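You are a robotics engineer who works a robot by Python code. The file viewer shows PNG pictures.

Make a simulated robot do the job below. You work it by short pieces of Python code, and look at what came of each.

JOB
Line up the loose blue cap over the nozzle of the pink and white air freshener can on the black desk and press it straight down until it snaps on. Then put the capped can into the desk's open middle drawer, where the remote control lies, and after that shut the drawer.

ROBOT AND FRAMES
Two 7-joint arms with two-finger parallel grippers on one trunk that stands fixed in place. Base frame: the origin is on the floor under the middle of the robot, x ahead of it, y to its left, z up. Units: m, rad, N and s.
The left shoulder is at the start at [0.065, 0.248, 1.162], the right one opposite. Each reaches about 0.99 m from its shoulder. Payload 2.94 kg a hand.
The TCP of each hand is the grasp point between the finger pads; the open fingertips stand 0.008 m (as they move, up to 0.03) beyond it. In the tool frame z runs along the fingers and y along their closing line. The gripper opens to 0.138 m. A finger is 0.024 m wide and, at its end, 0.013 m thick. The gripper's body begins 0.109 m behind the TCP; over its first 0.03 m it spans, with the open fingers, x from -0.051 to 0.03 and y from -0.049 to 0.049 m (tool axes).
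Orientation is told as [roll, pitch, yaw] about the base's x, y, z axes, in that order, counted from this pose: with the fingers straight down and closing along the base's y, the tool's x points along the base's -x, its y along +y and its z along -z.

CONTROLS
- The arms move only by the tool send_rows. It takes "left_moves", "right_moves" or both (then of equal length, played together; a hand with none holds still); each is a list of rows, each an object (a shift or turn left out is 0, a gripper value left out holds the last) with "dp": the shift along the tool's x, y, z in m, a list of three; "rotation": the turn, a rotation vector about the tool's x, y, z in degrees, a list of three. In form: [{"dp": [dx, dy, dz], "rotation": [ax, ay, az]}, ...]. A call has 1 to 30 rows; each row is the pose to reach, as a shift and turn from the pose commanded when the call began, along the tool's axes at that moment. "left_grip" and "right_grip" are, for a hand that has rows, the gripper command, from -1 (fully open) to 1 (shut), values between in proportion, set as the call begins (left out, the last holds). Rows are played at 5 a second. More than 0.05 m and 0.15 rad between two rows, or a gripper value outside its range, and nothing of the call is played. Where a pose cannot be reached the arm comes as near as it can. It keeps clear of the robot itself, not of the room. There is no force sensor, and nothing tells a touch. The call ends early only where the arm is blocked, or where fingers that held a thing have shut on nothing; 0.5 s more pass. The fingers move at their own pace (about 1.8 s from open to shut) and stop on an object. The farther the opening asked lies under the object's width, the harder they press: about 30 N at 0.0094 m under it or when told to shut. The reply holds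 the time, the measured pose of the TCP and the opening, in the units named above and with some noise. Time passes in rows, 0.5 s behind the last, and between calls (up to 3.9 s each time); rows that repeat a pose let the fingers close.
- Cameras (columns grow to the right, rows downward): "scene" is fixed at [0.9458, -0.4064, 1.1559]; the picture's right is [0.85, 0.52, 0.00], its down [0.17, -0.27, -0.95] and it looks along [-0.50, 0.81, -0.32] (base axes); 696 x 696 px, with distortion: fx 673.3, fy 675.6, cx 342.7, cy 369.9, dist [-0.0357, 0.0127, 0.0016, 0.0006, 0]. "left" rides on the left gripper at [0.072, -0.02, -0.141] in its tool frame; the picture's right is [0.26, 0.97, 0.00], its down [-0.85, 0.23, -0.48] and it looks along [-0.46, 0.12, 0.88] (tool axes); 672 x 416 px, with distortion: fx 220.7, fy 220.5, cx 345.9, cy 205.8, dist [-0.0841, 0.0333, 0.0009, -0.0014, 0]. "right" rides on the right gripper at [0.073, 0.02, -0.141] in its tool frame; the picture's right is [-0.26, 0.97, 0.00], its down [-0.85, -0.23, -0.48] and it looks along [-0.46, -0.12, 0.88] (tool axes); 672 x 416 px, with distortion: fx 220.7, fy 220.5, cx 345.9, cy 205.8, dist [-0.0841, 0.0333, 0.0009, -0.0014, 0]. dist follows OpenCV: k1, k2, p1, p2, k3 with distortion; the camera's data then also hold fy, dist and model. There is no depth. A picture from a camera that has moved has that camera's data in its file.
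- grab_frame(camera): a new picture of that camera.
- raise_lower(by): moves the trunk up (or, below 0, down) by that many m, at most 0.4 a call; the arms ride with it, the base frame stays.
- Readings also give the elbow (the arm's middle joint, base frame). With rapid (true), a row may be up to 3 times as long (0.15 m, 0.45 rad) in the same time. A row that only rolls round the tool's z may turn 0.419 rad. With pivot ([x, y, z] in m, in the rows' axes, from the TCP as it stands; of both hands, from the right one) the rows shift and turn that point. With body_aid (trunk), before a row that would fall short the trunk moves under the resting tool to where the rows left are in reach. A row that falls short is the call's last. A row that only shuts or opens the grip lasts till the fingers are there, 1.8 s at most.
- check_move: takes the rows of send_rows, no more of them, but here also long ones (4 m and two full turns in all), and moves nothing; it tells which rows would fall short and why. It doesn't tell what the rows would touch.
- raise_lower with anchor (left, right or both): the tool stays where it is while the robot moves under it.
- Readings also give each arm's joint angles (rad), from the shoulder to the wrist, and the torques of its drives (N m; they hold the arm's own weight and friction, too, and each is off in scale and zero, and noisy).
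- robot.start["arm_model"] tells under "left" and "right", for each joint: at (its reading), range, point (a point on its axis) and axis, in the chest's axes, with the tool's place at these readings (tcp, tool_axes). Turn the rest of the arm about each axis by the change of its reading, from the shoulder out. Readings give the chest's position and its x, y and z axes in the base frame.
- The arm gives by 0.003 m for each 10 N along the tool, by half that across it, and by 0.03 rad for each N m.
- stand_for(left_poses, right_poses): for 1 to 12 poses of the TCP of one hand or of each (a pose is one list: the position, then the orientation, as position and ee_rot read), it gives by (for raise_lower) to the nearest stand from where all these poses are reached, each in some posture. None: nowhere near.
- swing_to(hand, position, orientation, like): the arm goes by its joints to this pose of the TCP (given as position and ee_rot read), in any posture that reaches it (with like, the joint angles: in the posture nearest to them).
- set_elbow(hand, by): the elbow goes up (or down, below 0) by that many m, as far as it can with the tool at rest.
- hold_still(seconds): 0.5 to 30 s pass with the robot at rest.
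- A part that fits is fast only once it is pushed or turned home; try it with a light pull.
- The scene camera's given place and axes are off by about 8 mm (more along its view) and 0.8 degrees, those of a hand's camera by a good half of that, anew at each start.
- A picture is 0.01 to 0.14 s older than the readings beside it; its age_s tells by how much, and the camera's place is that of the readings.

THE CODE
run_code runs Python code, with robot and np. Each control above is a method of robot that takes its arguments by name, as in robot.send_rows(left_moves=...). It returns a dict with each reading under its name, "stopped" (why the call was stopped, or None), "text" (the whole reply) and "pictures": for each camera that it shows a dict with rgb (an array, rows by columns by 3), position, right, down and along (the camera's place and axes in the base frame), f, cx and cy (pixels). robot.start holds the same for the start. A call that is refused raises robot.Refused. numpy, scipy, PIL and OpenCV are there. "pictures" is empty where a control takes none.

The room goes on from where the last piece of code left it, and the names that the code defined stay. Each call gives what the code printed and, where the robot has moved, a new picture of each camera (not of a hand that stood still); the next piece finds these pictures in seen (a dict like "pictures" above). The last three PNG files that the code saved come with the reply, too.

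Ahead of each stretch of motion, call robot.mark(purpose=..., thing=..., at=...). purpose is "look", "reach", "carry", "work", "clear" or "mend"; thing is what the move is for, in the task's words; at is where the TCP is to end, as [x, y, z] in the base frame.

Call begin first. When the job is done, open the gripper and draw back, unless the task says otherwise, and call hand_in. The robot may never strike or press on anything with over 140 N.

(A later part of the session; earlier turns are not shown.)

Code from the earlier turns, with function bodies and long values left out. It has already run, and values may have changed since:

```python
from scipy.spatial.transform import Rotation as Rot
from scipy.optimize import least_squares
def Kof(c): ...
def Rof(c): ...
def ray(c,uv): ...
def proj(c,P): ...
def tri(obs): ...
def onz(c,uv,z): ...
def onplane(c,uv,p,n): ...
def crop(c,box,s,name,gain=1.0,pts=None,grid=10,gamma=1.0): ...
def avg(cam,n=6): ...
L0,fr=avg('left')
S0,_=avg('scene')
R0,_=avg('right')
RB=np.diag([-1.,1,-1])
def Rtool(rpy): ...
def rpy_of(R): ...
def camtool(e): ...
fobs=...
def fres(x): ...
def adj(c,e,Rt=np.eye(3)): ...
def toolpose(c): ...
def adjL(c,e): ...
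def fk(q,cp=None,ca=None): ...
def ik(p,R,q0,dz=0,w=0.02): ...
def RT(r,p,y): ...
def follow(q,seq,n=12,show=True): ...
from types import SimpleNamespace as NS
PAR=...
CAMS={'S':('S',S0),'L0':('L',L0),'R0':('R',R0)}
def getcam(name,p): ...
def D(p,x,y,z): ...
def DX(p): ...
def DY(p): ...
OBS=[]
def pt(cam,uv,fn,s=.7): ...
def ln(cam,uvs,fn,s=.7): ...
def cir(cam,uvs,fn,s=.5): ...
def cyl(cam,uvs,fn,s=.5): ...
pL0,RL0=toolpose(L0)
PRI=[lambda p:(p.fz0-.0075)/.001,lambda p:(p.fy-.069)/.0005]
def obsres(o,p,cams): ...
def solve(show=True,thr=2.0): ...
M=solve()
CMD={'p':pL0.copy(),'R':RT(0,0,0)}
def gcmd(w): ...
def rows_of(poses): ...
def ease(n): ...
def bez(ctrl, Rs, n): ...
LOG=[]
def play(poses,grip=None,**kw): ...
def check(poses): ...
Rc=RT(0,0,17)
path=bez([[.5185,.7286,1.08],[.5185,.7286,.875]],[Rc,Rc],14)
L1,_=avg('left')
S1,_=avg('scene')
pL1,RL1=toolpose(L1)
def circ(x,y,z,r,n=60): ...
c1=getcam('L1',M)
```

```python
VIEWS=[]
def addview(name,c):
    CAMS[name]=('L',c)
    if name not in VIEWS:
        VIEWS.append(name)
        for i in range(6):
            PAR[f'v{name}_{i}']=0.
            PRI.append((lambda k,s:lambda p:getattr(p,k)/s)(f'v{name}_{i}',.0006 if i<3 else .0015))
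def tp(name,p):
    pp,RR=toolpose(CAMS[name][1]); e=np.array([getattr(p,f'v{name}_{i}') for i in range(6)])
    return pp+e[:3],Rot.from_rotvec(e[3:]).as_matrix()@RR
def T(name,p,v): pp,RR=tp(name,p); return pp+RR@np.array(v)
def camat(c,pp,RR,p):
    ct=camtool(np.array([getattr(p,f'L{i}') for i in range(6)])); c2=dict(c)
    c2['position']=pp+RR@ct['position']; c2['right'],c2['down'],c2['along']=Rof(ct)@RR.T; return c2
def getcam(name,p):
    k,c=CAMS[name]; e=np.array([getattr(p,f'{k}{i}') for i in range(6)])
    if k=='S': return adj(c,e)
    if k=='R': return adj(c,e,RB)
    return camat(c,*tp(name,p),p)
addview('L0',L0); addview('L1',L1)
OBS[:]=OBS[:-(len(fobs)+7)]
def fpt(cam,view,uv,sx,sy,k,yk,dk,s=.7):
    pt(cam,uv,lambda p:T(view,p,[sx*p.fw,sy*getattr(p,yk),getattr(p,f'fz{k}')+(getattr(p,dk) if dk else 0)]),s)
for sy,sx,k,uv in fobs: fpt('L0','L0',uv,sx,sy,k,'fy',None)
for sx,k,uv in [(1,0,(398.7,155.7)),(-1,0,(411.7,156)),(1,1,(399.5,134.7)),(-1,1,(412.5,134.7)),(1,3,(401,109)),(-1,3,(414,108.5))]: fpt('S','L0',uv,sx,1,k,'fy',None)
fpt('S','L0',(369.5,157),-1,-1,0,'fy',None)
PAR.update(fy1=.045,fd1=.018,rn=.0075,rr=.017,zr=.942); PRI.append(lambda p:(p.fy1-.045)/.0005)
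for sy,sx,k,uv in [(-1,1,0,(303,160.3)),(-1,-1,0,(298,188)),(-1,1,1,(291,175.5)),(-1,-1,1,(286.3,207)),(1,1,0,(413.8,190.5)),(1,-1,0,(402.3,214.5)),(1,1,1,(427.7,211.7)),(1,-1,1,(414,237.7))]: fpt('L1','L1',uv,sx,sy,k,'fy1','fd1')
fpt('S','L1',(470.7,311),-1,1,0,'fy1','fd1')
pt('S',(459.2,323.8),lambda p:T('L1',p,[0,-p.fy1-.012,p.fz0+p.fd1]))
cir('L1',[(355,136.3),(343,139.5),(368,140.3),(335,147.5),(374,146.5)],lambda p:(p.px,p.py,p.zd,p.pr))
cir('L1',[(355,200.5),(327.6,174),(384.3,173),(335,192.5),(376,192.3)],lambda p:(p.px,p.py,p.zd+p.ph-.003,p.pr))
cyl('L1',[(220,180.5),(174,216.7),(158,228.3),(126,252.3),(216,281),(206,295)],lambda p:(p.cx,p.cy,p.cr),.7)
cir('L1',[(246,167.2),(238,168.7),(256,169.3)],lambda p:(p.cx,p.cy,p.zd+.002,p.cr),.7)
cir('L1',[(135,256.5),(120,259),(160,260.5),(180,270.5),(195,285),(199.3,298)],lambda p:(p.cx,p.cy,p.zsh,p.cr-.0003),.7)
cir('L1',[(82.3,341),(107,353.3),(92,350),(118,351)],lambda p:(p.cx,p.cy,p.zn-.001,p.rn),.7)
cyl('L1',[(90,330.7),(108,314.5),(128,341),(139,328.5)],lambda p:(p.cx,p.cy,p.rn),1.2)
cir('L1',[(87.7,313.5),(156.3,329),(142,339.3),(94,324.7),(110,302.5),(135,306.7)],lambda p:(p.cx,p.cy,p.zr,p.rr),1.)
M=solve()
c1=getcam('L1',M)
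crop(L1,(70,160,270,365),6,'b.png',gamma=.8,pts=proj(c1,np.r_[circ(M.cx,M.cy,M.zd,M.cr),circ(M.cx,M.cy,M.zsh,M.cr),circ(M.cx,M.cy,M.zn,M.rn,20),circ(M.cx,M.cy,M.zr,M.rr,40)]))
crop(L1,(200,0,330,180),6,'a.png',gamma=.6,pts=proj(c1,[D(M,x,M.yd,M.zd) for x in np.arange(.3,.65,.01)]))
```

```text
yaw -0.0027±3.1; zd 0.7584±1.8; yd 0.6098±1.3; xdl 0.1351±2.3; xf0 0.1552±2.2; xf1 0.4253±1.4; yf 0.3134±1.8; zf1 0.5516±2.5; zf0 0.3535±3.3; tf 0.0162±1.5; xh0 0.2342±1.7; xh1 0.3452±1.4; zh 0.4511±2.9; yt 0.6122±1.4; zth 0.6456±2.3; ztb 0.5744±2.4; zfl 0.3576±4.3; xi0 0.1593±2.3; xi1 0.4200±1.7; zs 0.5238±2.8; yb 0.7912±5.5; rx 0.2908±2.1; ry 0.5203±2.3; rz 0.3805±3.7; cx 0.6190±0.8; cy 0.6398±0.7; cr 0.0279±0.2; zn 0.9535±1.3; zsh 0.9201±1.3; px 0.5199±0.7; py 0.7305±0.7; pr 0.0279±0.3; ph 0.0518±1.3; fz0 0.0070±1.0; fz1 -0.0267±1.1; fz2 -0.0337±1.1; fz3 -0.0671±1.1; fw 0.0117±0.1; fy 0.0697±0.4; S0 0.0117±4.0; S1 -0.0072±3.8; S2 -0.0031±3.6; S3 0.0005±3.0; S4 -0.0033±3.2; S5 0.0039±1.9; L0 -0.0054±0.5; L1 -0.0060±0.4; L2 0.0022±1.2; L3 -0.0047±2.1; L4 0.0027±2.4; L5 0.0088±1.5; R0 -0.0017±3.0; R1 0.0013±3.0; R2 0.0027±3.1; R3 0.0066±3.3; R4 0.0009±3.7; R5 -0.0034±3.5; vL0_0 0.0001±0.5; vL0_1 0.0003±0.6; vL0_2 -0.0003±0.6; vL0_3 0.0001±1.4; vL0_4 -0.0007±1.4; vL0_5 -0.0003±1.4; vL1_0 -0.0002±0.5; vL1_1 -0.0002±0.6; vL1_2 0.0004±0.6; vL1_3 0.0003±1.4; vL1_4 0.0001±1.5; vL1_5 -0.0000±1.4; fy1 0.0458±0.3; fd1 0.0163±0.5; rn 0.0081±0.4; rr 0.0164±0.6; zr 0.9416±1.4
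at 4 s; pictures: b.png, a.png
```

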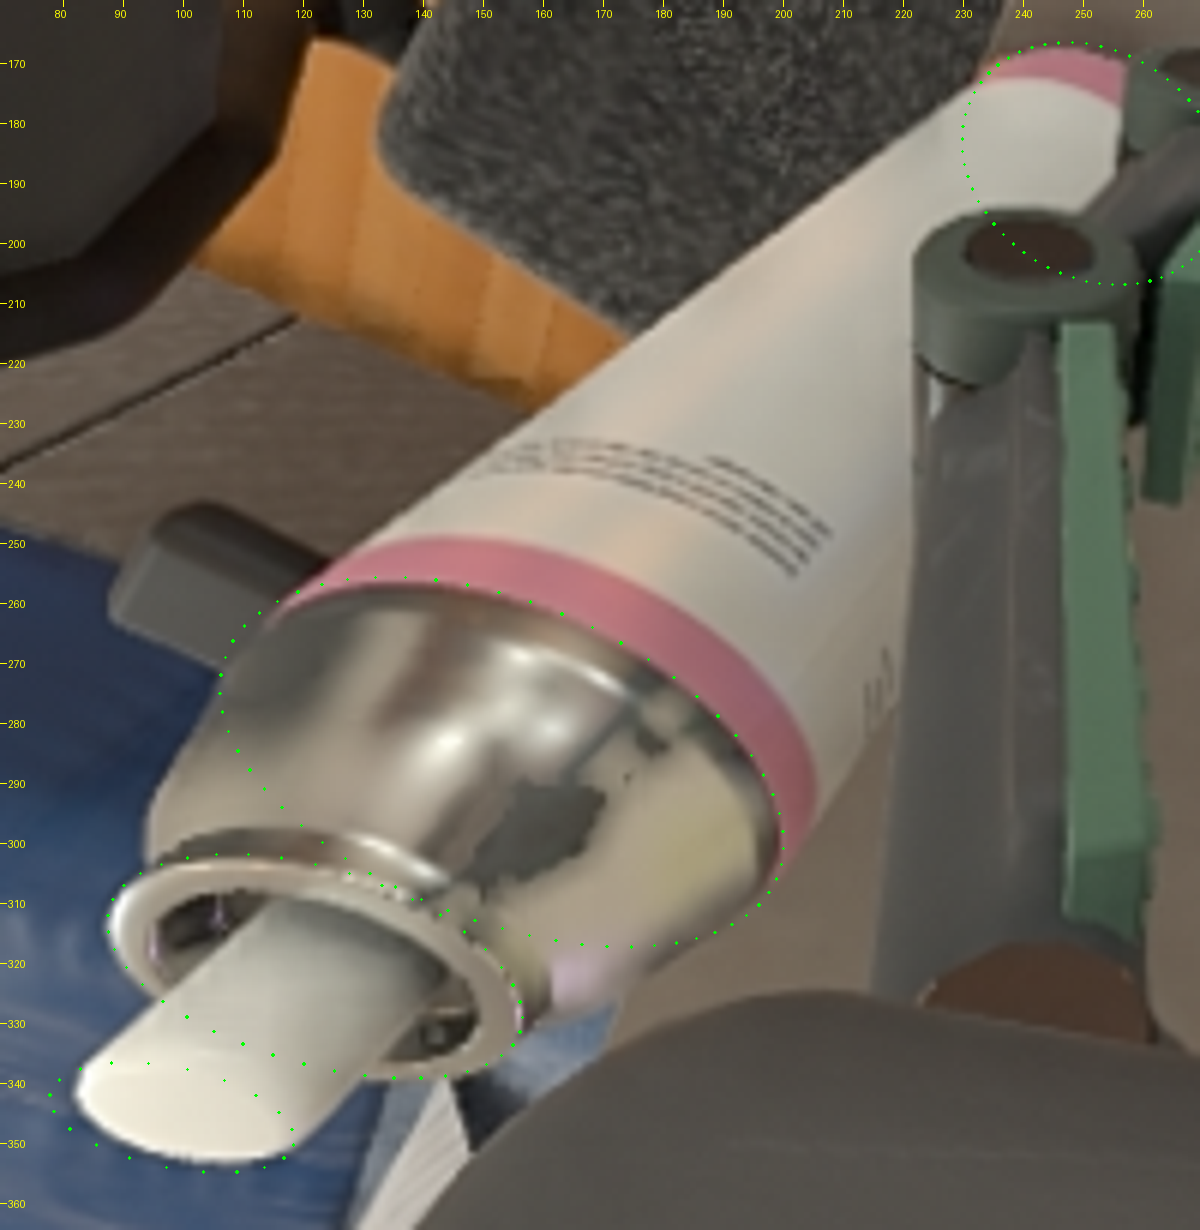

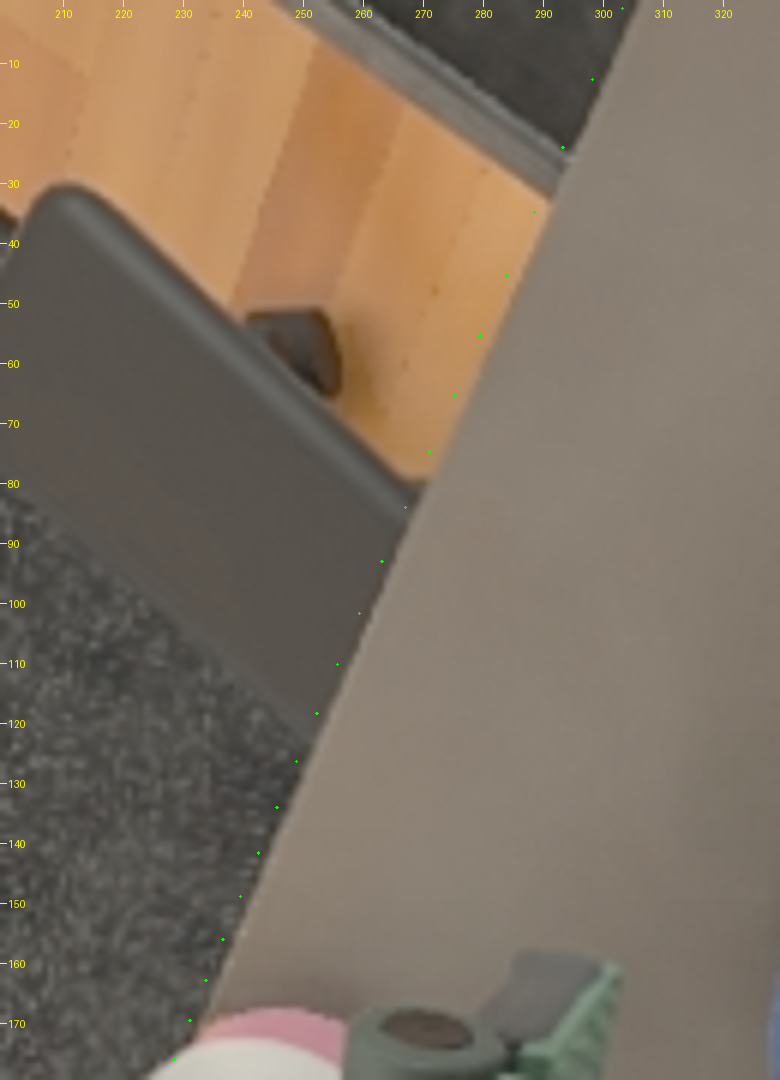

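```python
ln('L1',[(306,1),(290,35.5),(271,80),(252,124),(234,165)],lambda p:(D(p,0,p.yd,p.zd),DX(p)))
M=solve(False); print(M.px,M.py,M.zd,M.cx,M.cy,M.yd,M.yaw)
OFF=np.array([.0006,.0013,.002])
tg=np.array([M.px,M.py,.800])+OFF
r=play(bez([[tg[0],tg[1],.84],tg],[Rc],6))
r=play([(CMD['p'],CMD['R'])],1.0)
```

```text
0.5198986129770489 0.7305623244596903 0.7575318237209947 0.6190754961378718 0.6397772879796005 0.611029861100362 -0.003077730111696559
stopped None cmd [0.5205 0.7319 0.802 ] [0.     0.     0.2967]
  clock 5.6
  left_position [0.521, 0.7305, 0.8012]
  left_ee_rot [-0.003, 0.003, 0.295]
  left_gripper_width 0.0899
  left_joint angles [0.546, 1.333, -0.44, 1.19, 1.398, -1.496, 0.18]
  left_joint torques [12.47, 18.18, 7.46, 1.36, -1.13, -0.22, 0.25]
  left_elbow [0.1901, 0.5953, 1.0905]
  chest position [0.0349, 0.0005, 1.162]
stopped None cmd [0.5205 0.7319 0.802 ] [0.     0.     0.2967]
  clock 6.9
  left_position [0.5203, 0.731, 0.8022]
  left_ee_rot [-0.005, 0.003, 0.296]
  left_gripper_width 0.0563
  left_joint angles [0.546, 1.333, -0.438, 1.189, 1.401, -1.497, 0.176]
  left_joint torques [12.41, 17.15, 7.47, 0.83, -1.06, -0.13, 0.06]
  left_elbow [0.1905, 0.5988, 1.0908]
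  chest position [0.0349, 0.0004, 1.1621]
at 7 s; pictures: scene, left
```

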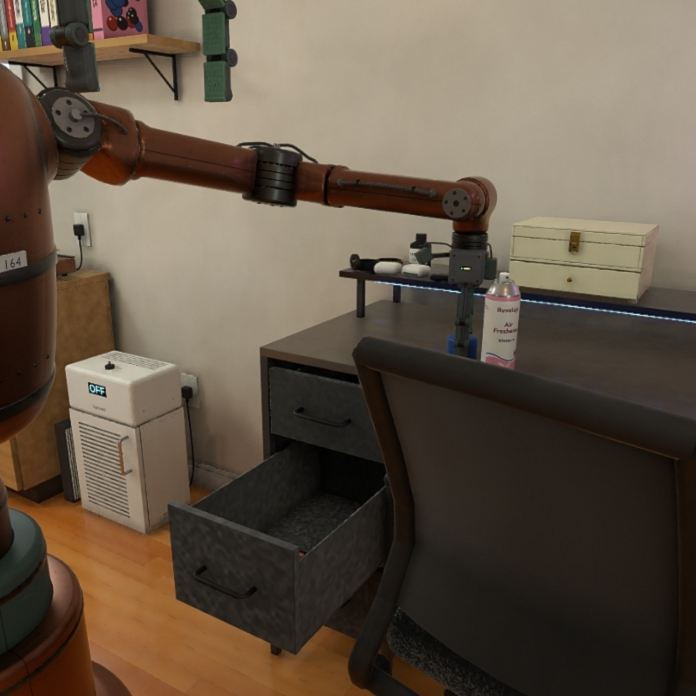

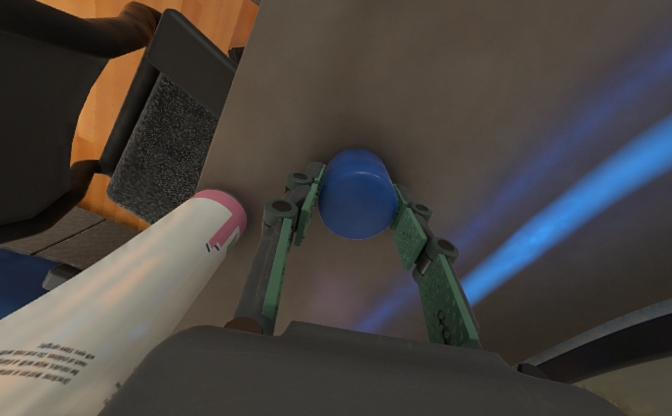

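```python
L2,_=avg('left'); S2,_=avg('scene'); addview('L2',L2); M=NS(**PAR)
print(toolpose(L2)[0],rpy_of(toolpose(L2)[1]))
c2=getcam('L2',M)
crop(L2,(280,135,440,260),8,'a.png',gamma=.7,pts=proj(c2,np.r_[circ(M.px,M.py,M.zd,M.pr),circ(M.px,M.py,M.zd+M.ph-.003,M.pr)]))
crop(L2,(60,160,270,365),6,'b.png',gamma=.8,pts=proj(c2,np.r_[circ(M.cx,M.cy,M.zd,M.cr),circ(M.cx,M.cy,.82,M.cr),circ(M.cx,M.cy,.86,M.cr)]))
crop(S2,(435,255,530,375),9,'c.png',gamma=.6)
```

```text
[0.5198 0.7307 0.8015] [-0.004   0.0029  0.2958]
at 7 s; pictures: a.png, b.png, c.png
```

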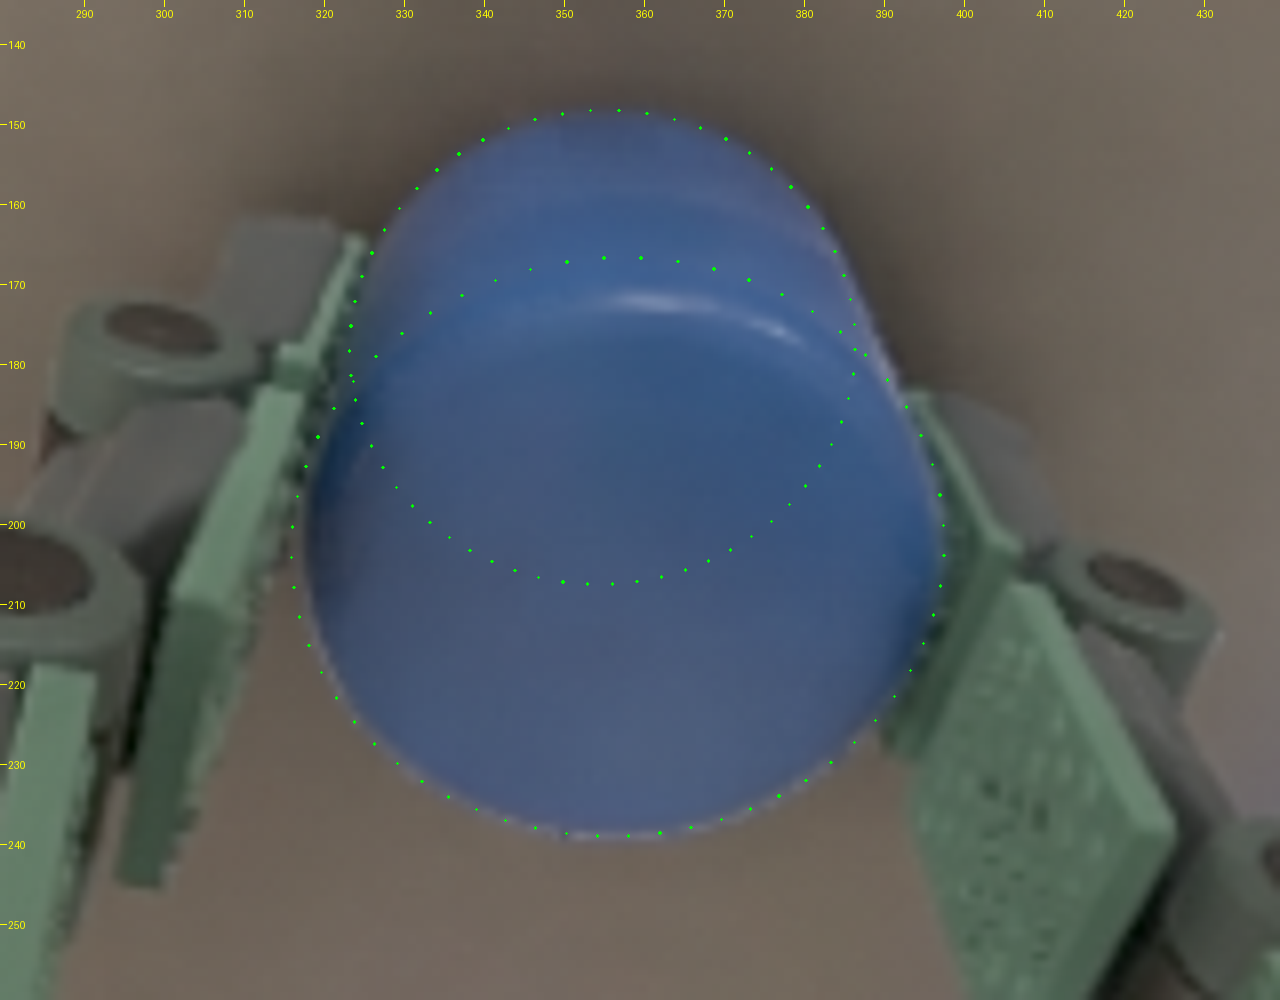

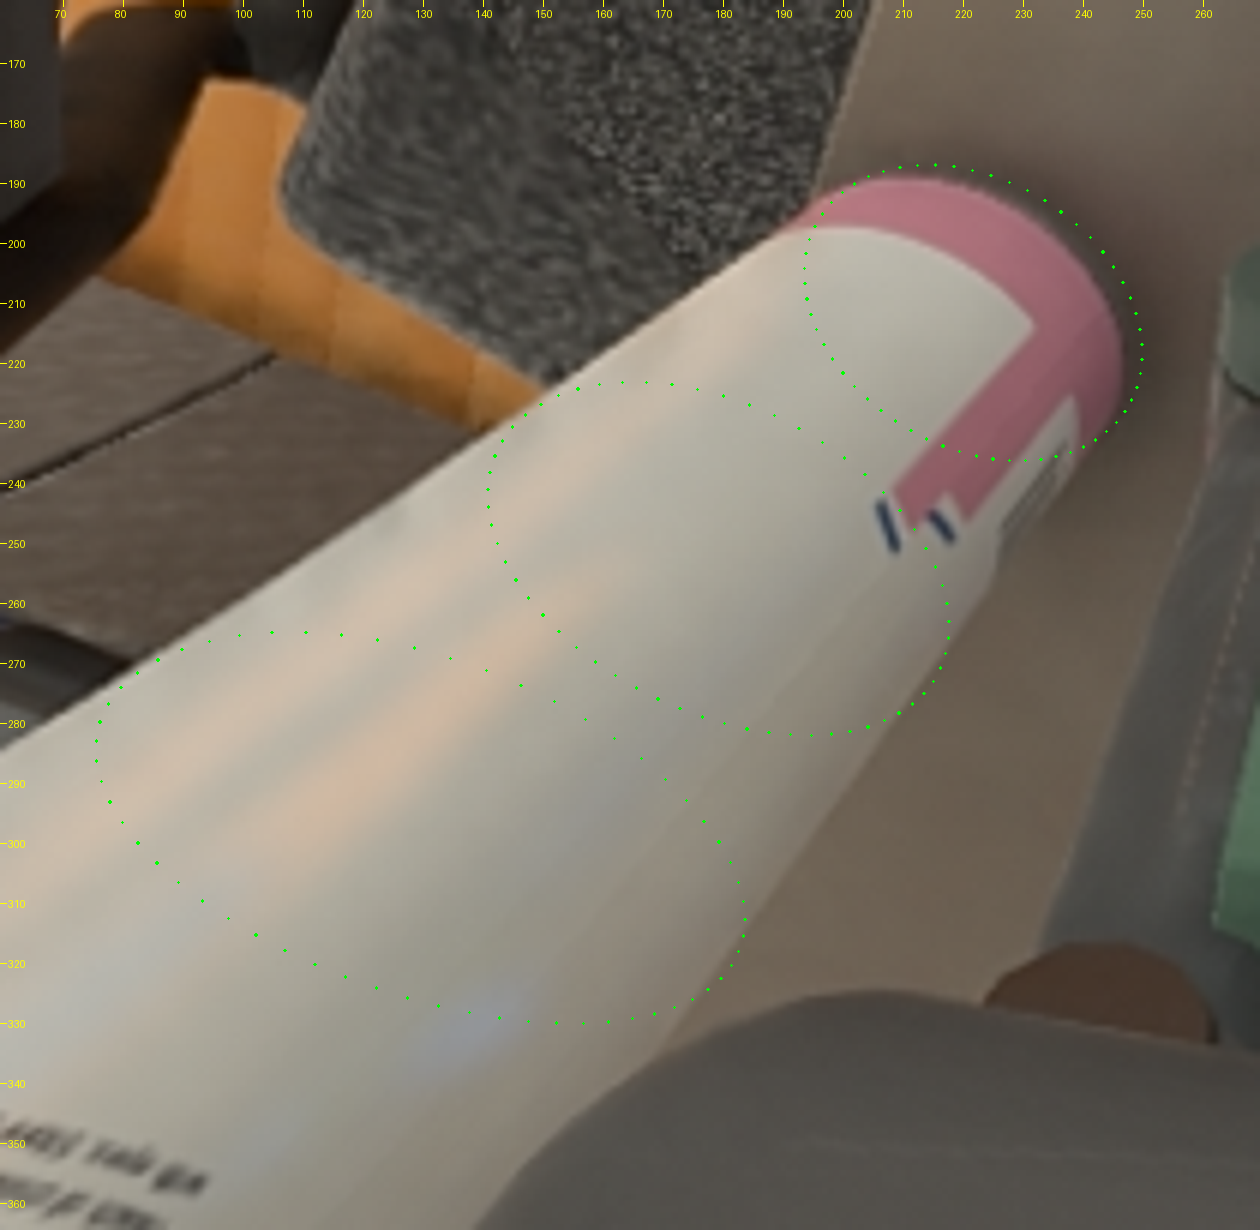

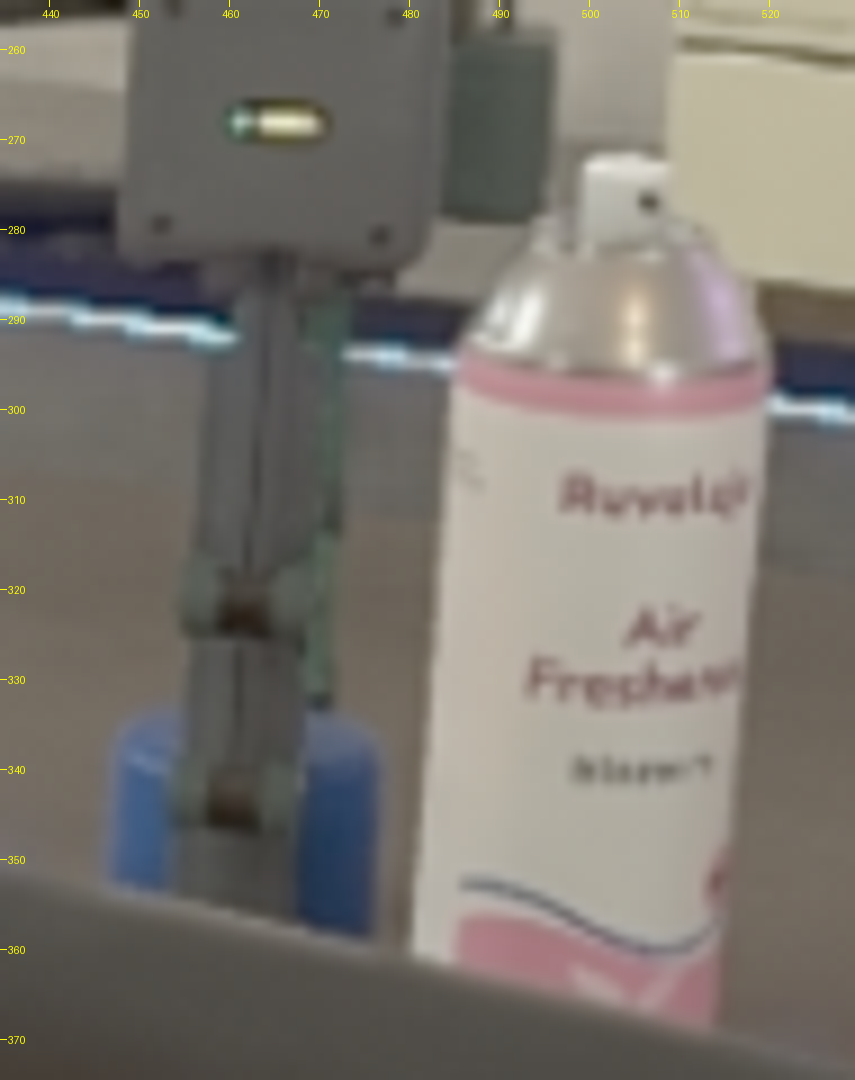

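```python
PAR['zcb']=.762
OBS[:]=[o for o in OBS if not (o[0]=='cir' and o[2][0] in [(246,167.2),(357,192.6)])]
cir('L1',[(246,167.2),(238,168.7),(256,169.3)],lambda p:(p.cx,p.cy,p.zcb,p.cr),.7)
cir('L0',[(357,192.6),(350,195.3),(364,195.6)],lambda p:(p.cx,p.cy,p.zcb,p.cr))
cir('L2',[(211,189),(200,191),(230,195),(242,207),(246.5,221)],lambda p:(p.cx,p.cy,p.zcb,p.cr),.7)
cyl('L2',[(188,198.3),(150.5,224),(82,269.7),(61,283.7),(224,258),(200,291.5),(172,330)],lambda p:(p.cx,p.cy,p.cr),.8)
cir('L2',[(355,148),(340,152),(371,152),(330.5,160.3),(380.5,160)],lambda p:(p.px,p.py,p.zd,p.pr),.7)
cir('L2',[(356,239.7),(317.3,202),(397.3,202),(330,230.3),(384,229)],lambda p:(p.px,p.py,p.zd+p.ph-.003,p.pr),.7)
M=solve()
pp,RR=tp('L2',M); capb=RR.T@(np.array([M.px,M.py,M.zd])-pp); capax=RR.T@np.array([0,0,1.]); print('cap bottom in tool',capb,capax)
tg=np.array([M.cx,M.cy,1.012])+(CMD['p']-[M.px,M.py,CMD['p'][2]])
p=CMD['p']
path=bez([[p[0],p[1],1.03],[p[0],p[1],1.05],[tg[0],tg[1],1.06],tg],[Rc],16)
for q,_ in path: print(q, 'gap xy',round(np.hypot(q[0]-M.cx,q[1]-M.cy)-M.cr-.045,3),'gap z',round(q[2]-.046-M.zn,3))
check(path)
```

```text
resid pt L0 [(264.3, 159.8)] [-1.5 -2.1]
  resid pt L0 [(198.5, 211.3)] [1.5 2. ]
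yaw -0.0027±2.9; zd 0.7577±1.7; yd 0.6111±0.9; xdl 0.1347±2.0; xf0 0.1559±2.0; xf1 0.4255±1.3; yf 0.3141±1.6; zf1 0.5521±2.4; zf0 0.3543±3.1; tf 0.0163±1.5; xh0 0.2347±1.5; xh1 0.3455±1.3; zh 0.4517±2.8; yt 0.6125±1.3; zth 0.6460±2.2; ztb 0.5749±2.3; zfl 0.3584±4.1; xi0 0.1605±2.2; xi1 0.4206±1.6; zs 0.5247±2.6; yb 0.7909±5.4; rx 0.2913±2.0; ry 0.5210±2.3; rz 0.3811±3.5; cx 0.6187±0.8; cy 0.6395±0.6; cr 0.0278±0.2; zn 0.9539±1.3; zsh 0.9205±1.3; px 0.5199±0.6; py 0.7308±0.6; pr 0.0277±0.3; ph 0.0529±1.2; fz0 0.0070±1.0; fz1 -0.0267±1.1; fz2 -0.0336±1.1; fz3 -0.0671±1.1; fw 0.0117±0.1; fy 0.0697±0.4; S0 0.0101±3.8; S1 -0.0059±3.5; S2 -0.0028±3.6; S3 0.0010±3.0; S4 -0.0040±3.1; S5 0.0045±1.9; L0 -0.0053±0.5; L1 -0.0062±0.4; L2 0.0024±1.2; L3 -0.0033±2.0; L4 0.0015±2.2; L5 0.0090±1.5; R0 -0.0016±3.0; R1 0.0018±3.0; R2 0.0030±3.2; R3 0.0069±3.3; R4 0.0003±3.7; R5 -0.0036±3.5; vL0_0 -0.0000±0.5; vL0_1 0.0001±0.5; vL0_2 -0.0004±0.6; vL0_3 -0.0000±1.3; vL0_4 -0.0007±1.4; vL0_5 -0.0007±1.4; vL1_0 -0.0003±0.4; vL1_1 -0.0004±0.4; vL1_2 0.0008±0.6; vL1_3 0.0006±1.4; vL1_4 -0.0002±1.5; vL1_5 -0.0002±1.4; fy1 0.0457±0.3; fd1 0.0163±0.5; rn 0.0081±0.4; rr 0.0164±0.6; zr 0.9420±1.4; vL2_0 0.0002±0.5; vL2_1 0.0003±0.5; vL2_2 -0.0002±0.5; vL2_3 -0.0000±1.4; vL2_4 0.0003±1.5; vL2_5 0.0006±1.4; zcb 0.7634±1.7
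cap bottom in tool [ 0.     -0.      0.0436] [ 0.0031 -0.004  -1.    ]
[0.5205 0.7319 0.8121] gap xy 0.062 gap z -0.188
[0.5205 0.7318 0.8389] gap xy 0.062 gap z -0.161
[0.5208 0.7316 0.8761] gap xy 0.062 gap z -0.124
[0.5218 0.7306 0.9169] gap xy 0.06 gap z -0.083
[0.5246 0.7281 0.9556] gap xy 0.056 gap z -0.044
[0.53   0.723  0.9882] gap xy 0.049 gap z -0.012
[0.539  0.7148 1.013 ] gap xy 0.037 gap z 0.013
[0.5514 0.7034 1.0296] gap xy 0.02 gap z 0.03
[0.5663 0.6896 1.0387] gap xy -0.0 gap z 0.039
[0.582  0.6751 1.0415] gap xy -0.022 gap z 0.042
[0.5964 0.6618 1.0395] gap xy -0.041 gap z 0.04
[0.6076 0.6514 1.0341] gap xy -0.057 gap z 0.034
[0.6148 0.6448 1.0269] gap xy -0.066 gap z 0.027
[0.6182 0.6416 1.0196] gap xy -0.071 gap z 0.02
[0.6192 0.6407 1.0141] gap xy -0.071 gap z 0.014
[0.6193 0.6406 1.012 ] gap xy -0.072 gap z 0.012
every row is in reach
at 7 s; pictures: scene
```

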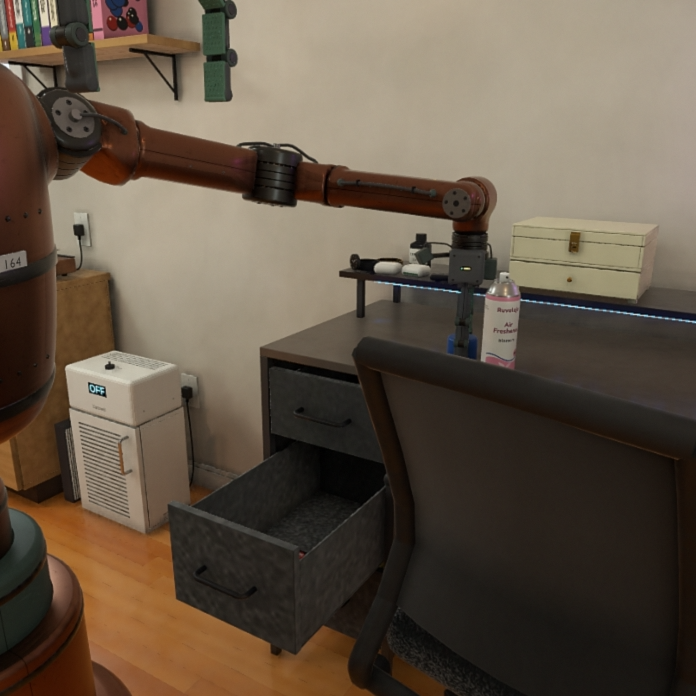

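```python
robot.mark(purpose='carry',thing='blue cap',at=[float(v) for v in tg])
r=play(path)
L3,_=avg('left'); S3,_=avg('scene'); addview('L3',L3); M=NS(**PAR)
pp,RR=toolpose(L3); print(pp,rpy_of(RR),'cap bottom',pp+RR@capb,'can',M.cx,M.cy)
c3=getcam('L3',M); cb=pp+RR@capb
crop(L3,(300,110,420,250),8,'a.png',gamma=.7,pts=proj(c3,np.r_[circ(*cb,M.pr),circ(M.cx,M.cy,M.zcb,M.cr),circ(M.cx,M.cy,M.zsh,M.cr)]))
crop(S3,(465,215,545,330),10,'c.png',gamma=.6,pts=proj(getcam('S',M),np.r_[circ(*cb,M.pr,30),circ(M.cx,M.cy,M.zsh,M.cr,30)]))
```

```text
stopped None cmd [0.6193 0.6406 1.012 ] [0.     0.     0.2967]
  clock 10.5
  left_position [0.6173, 0.6394, 1.0122]
  left_ee_rot [-0.001, 0.002, 0.297]
  left_gripper_width 0.0563
  left_joint angles [1.134, 1.319, -0.644, 1.15, 1.431, -1.859, 0.351]
  left_joint torques [17.79, 12.26, 7.73, 1.73, -0.97, -0.16, 0.17]
  left_elbow [0.2813, 0.5585, 1.1786]
  chest position [0.0349, 0.0006, 1.1614]
[0.6168 0.6398 1.0131] [-0.0001  0.0025  0.2939] cap bottom [0.6167 0.6398 0.9695] can 0.618695849230089 0.6395382985394488
at 11 s; pictures: scene, left, a.png, c.png
```

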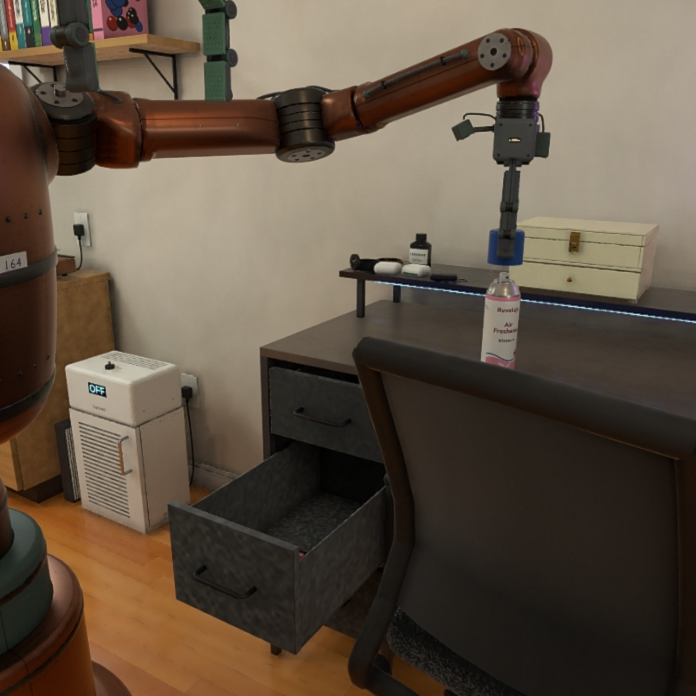

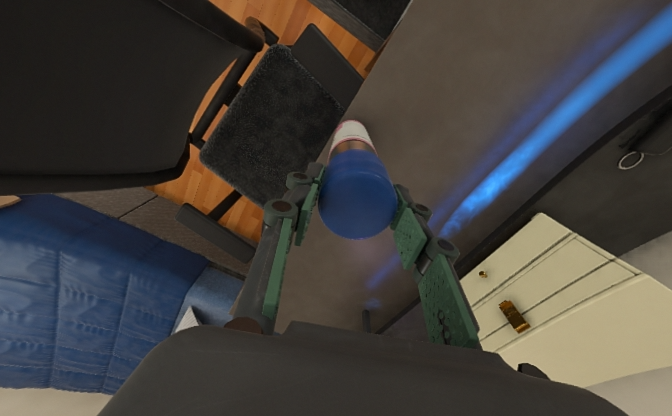

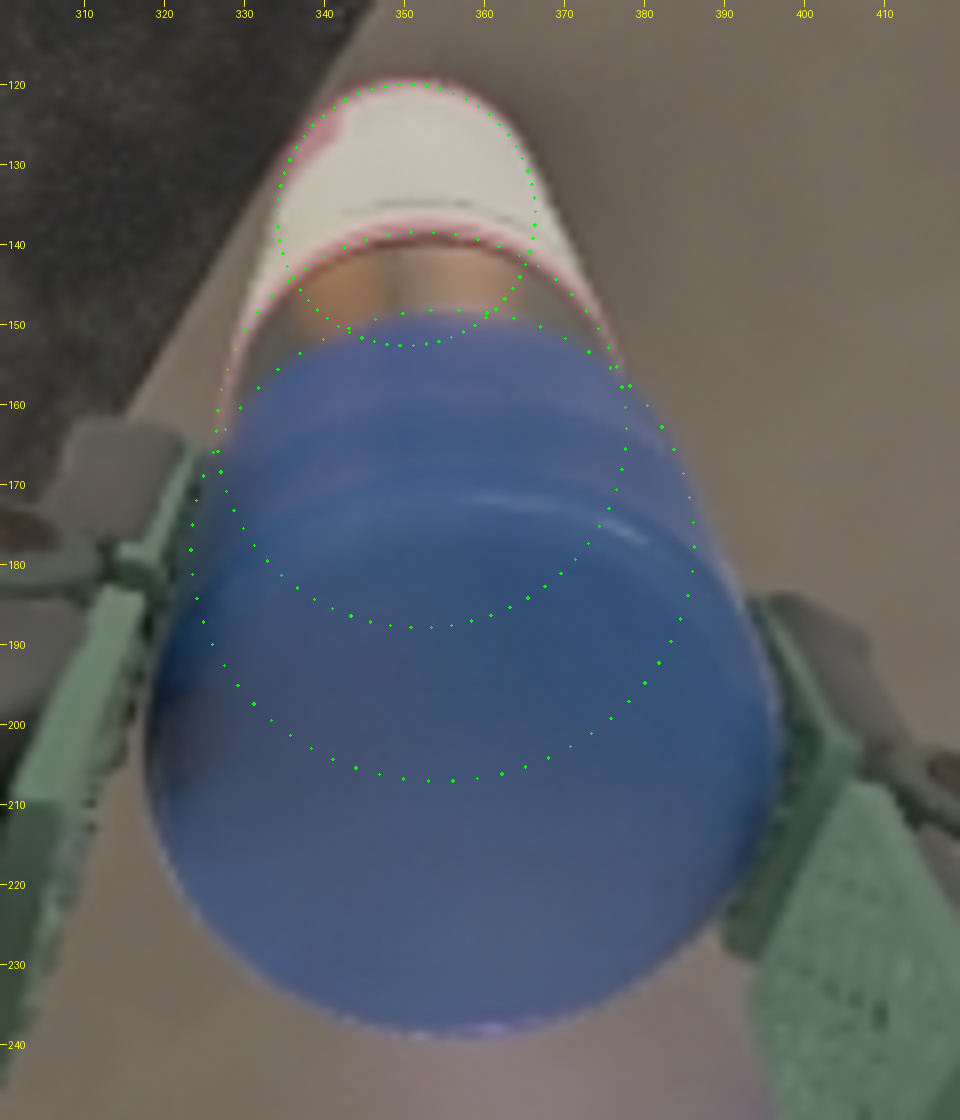

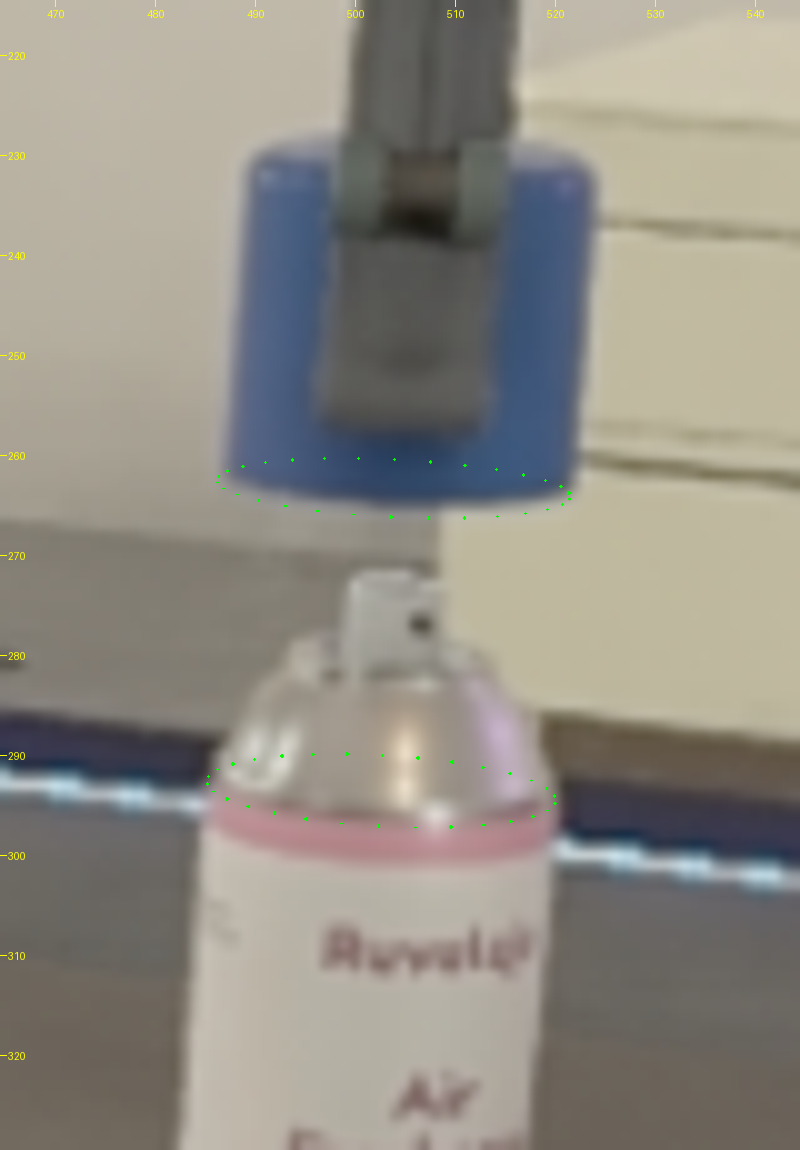

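```python
from scipy.ndimage import map_coordinates, gaussian_filter
def edge(c,uv,n,half=3.,along=1.5):
    n=np.array(n,float);n/=np.linalg.norm(n);t=np.array([-n[1],n[0]])
    s=np.arange(-half-1,half+1.001,.1); prof=0
    for a in np.linspace(-along,along,7):
        P=np.array(uv)+s[:,None]*n+a*t
        prof=prof+np.stack([map_coordinates(c['rgb'][...,k].astype(float),[P[:,1],P[:,0]],order=1) for k in range(3)],1)/7
    lum=prof@[.3,.59,.11]; chrom=prof-lum[:,None]
    g=np.sqrt((lum[20:]-lum[:-20])**2+0.15*((chrom[20:]-chrom[:-20])**2).sum(1)); ss=s[10:-10]
    k=g.argmax(); m=(g>.7*g[k])&(abs(ss-ss[k])<1.5); w=g[m]-.7*g[k]
    return np.array(uv)+n*(ss[m]@w/w.sum()),g[k]
def sil(c,x,y,r,zs):
    v=np.array([x,y])-c['position'][:2]; dist=np.linalg.norm(v); v/=dist; lat=np.array([v[1],-v[0]]); out=[]
    for z in zs:
        e=[]
        for sg in (-1,1):
            al=np.arcsin(r/dist); P=np.r_[np.array([x,y])+r*(sg*lat*np.cos(al)-v*np.sin(al)),z]
            a,b=proj(c,[P,P+[0,0,.002]]); t=b-a; uv,g=edge(c,a,[t[1],-t[0]]); o,d=ray(c,uv); u=d[:2]/np.linalg.norm(d[:2])
            e+=[dist*(u@lat),g]
        out.append([z,(e[0]+e[2])/2*1000,(e[2]-e[0])*1000,e[1],e[3]])
    return lat,np.array(out)
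cS=adj(S3,np.array([getattr(M,f'S{i}') for i in range(6)]))
print(*sil(cS,M.cx,M.cy,M.cr,[.83,.85,.87,.89,.905,.976,.985,.995,1.005,1.012]),sep='\n')
print(*sil(c3,M.cx,M.cy,M.cr,[.8,.83,.85,.87,.89,.905,.975,.985,.995,1.005]),sep='\n')
```

```text
[0.9523 0.3053]
[[ 0.83   -0.1926 55.116  88.9416 40.7718]
 [ 0.85    0.1597 55.6913 92.6557 51.5459]
 [ 0.87    0.1574 55.6146 94.2768 62.8299]
 [ 0.89    0.2452 55.841  91.5718 67.5313]
 [ 0.905   0.1806 56.0718 83.8571 68.1576]
 [ 0.976  -1.0826 54.6108 54.2329 68.3004]
 [ 0.985  -1.0544 54.4627 61.5071 87.2012]
 [ 0.995  -1.0823 54.5912 66.2757 97.3323]
 [ 1.005  -1.1354 54.3644 67.2261 84.4572]
 [ 1.012  -1.1348 54.3015 74.1547 74.6315]]
[ 0.6006 -0.7995]
[[ 0.8    -0.7864 55.9847 96.509  71.3264]
 [ 0.83   -0.7718 55.5822 99.7304 62.5796]
 [ 0.85   -0.7389 55.8786 88.5657 72.7804]
 [ 0.87   -0.517  56.1944 79.6284 73.1332]
 [ 0.89   -1.8341 54.2327 53.3286 62.3397]
 [ 0.905  -0.5326 52.8625 30.711  47.7789]
 [ 0.975  -0.4559 58.1769 14.5558 44.1179]
 [ 0.985  -0.2052 58.174  13.8843 45.2728]
 [ 0.995   0.8073 57.0296 16.112   6.8343]
 [ 1.005   0.276  57.537  30.7358 57.9577]]
at 11 s; pictures: none, as the robot has not moved
```

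```python
tg=CMD['p']+[.0008,.0002,-.039]
robot.mark(purpose='work',thing='blue cap onto the air freshener can',at=[float(tg[0]),float(tg[1]),.960])
r=play(bez([[tg[0],tg[1],1.0],tg],[Rc],6))
L4,_=avg('left'); S4,_=avg('scene'); addview('L4',L4); M=NS(**PAR)
eS=np.array([getattr(M,f'S{i}') for i in range(6)])
pp,RR=toolpose(L4); print(pp,rpy_of(RR),'cap bottom',pp+RR@capb,'can',M.cx,M.cy)
c4=getcam('L4',M); cb=pp+RR@capb
print(*sil(adj(S4,eS),M.cx,M.cy,M.cr,[.85,.87,.89,.905,.94,.95,.96,.97]),sep='\n')
print(*sil(c4,M.cx,M.cy,M.cr,[.8,.83,.85,.87,.89,.905,.935,.945]),sep='\n')
crop(L4,(300,110,420,250),8,'a.png',gamma=.7,pts=proj(c4,np.r_[circ(*cb,M.pr),circ(M.cx,M.cy,M.zcb,M.cr)]))
crop(S4,(465,215,545,330),10,'c.png',gamma=.6)
```

```text
stopped None cmd [0.6201 0.6408 0.973 ] [0.     0.     0.2967]
  clock 12.2
  left_position [0.619, 0.6401, 0.9734]
  left_ee_rot [-0.001, 0.002, 0.297]
  left_gripper_width 0.0563
  left_joint angles [1.061, 1.307, -0.639, 1.166, 1.426, -1.794, 0.354]
  left_joint torques [18.4, 12.79, 7.23, 1.45, -1.26, -0.13, 0.14]
  left_elbow [0.2764, 0.5595, 1.1604]
  chest position [0.0348, 0.0006, 1.1615]
[0.619  0.6394 0.9729] [-0.0007  0.0019  0.2969] cap bottom [0.619  0.6393 0.9293] can 0.618695849230089 0.6395382985394488
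[0.9523 0.3053]
[[ 0.85    0.1787 55.6834 89.9452 51.2828]
 [ 0.87    0.164  55.6317 91.818  63.4467]
 [ 0.89    0.2498 55.8369 88.2936 67.7622]
 [ 0.905   0.1862 56.0821 81.9429 66.5478]
 [ 0.94    0.6864 53.7283 33.1329 90.5046]
 [ 0.95    0.7491 53.3277 26.0492 87.7774]
 [ 0.96    0.5686 53.5606 38.3151 92.6076]
 [ 0.97    0.1307 53.8055 53.0062 95.1801]]
[ 0.6211 -0.7837]
[[ 0.8     0.9542 55.4764 98.0518 71.8954]
 [ 0.83    1.0072 55.4027 87.4687 57.6763]
 [ 0.85    1.0727 55.5071 88.131  66.7239]
 [ 0.87    1.1286 55.6996 79.066  77.9444]
 [ 0.89    1.2638 56.0982 70.1183 63.6306]
 [ 0.905   1.0619 52.8529 23.7151 41.654 ]
 [ 0.935   1.054  56.9678 12.669  44.7943]
 [ 0.945   1.2493 57.0082 14.1191 41.9758]]
at 12 s; pictures: scene, left, a.png, c.png
```

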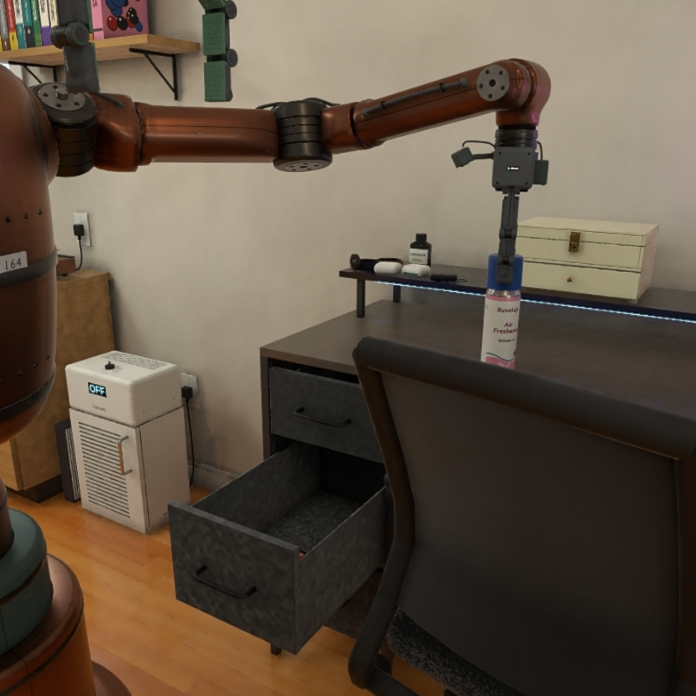

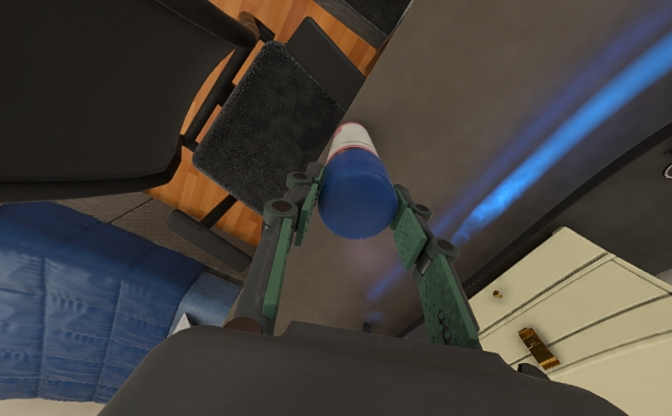

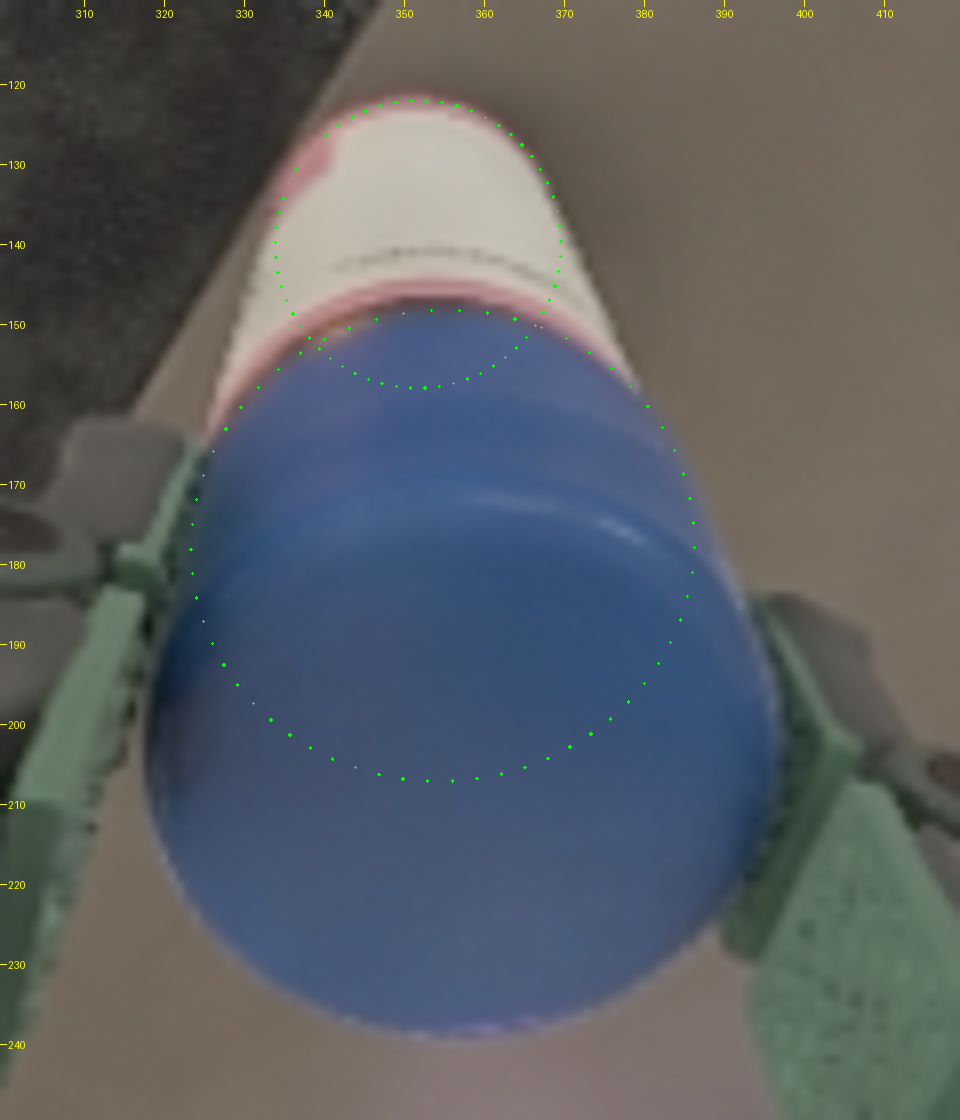

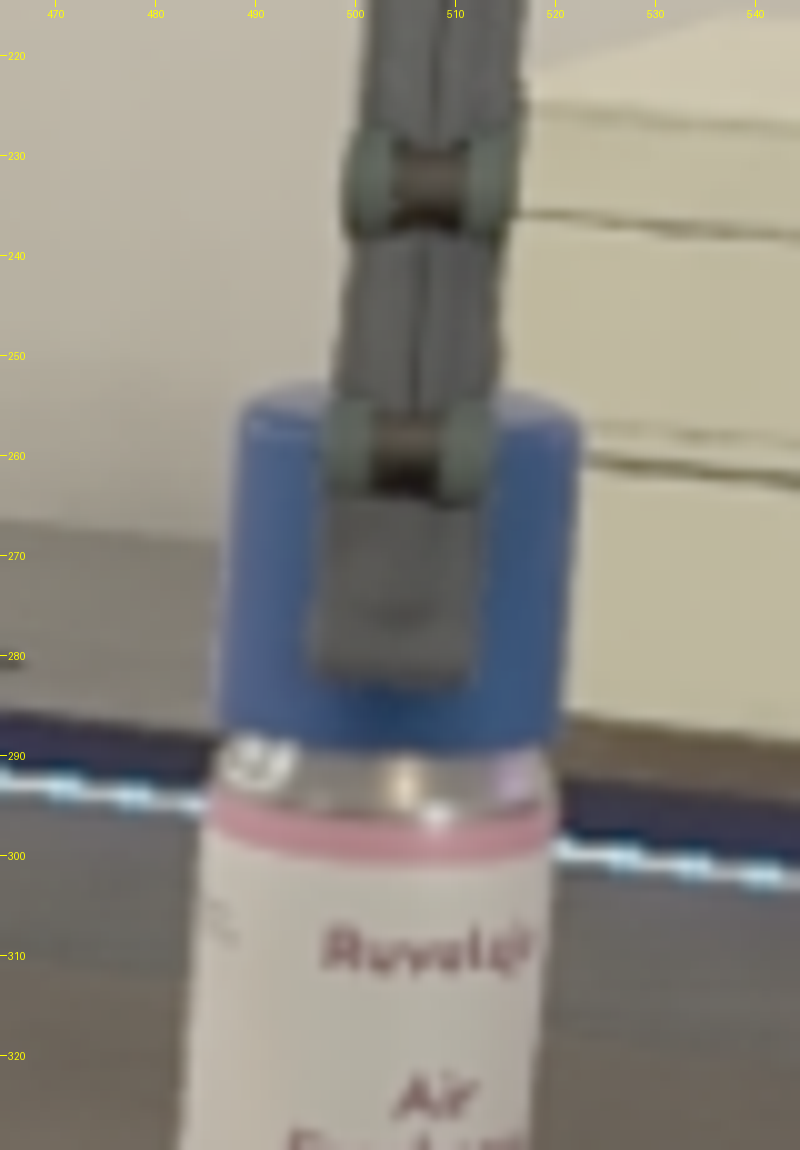

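```python
def jac(q):
    p,R,_=fk(q); J=np.zeros((6,7))
    for i in range(7):
        d=np.array(q,float); d[i]+=1e-5; p2,R2,_=fk(d); J[:3,i]=(p2-p)/1e-5; J[3:,i]=Rot.from_matrix(R2@R.T).as_rotvec()/1e-5
    return J
def force(r,rref):
    J=jac(np.array(r['left_joint angles'])); dt=np.array(r['left_joint torques'])-rref['left_joint torques']
    w=1/np.array([1,1,.5,.5,.2,.2,.2]); return np.linalg.lstsq(J[:3].T*w[:,None],dt*w,rcond=None)[0]
rref=r
tg=CMD['p']+[0,-.0003,-.018]
r=play(bez([tg],[Rc],8))
print('force by hand',force(r,rref))
L5,_=avg('left'); S5,_=avg('scene')
pp,RR=toolpose(L5); print(pp,rpy_of(RR)); cb=pp+RR@capb
crop(L5,(300,110,420,250),8,'a.png',gamma=.7,pts=proj(camat(L5,pp,RR,M),np.r_[circ(*cb,M.pr),circ(M.cx,M.cy,M.zcb,M.cr)]))
crop(S5,(465,215,545,330),10,'c.png',gamma=.6)
```

```text
stopped None cmd [0.6201 0.6405 0.955 ] [0.     0.     0.2967]
  clock 14.0
  left_position [0.6195, 0.6401, 0.9653]
  left_ee_rot [0.0, -0.005, 0.297]
  left_gripper_width 0.0563
  left_joint angles [1.044, 1.302, -0.635, 1.169, 1.421, -1.773, 0.353]
  left_joint torques [10.08, 7.74, 3.11, 0.04, -0.01, 0.12, 0.02]
  left_elbow [0.2769, 0.5648, 1.1574]
  chest position [0.0336, -0.0002, 1.1616]
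force by hand [  0.7657  -0.3889 -15.2487]
[0.6179 0.6408 0.9654] [-0.0013 -0.0033  0.2964]
at 14 s; pictures: scene, left, a.png, c.png
```

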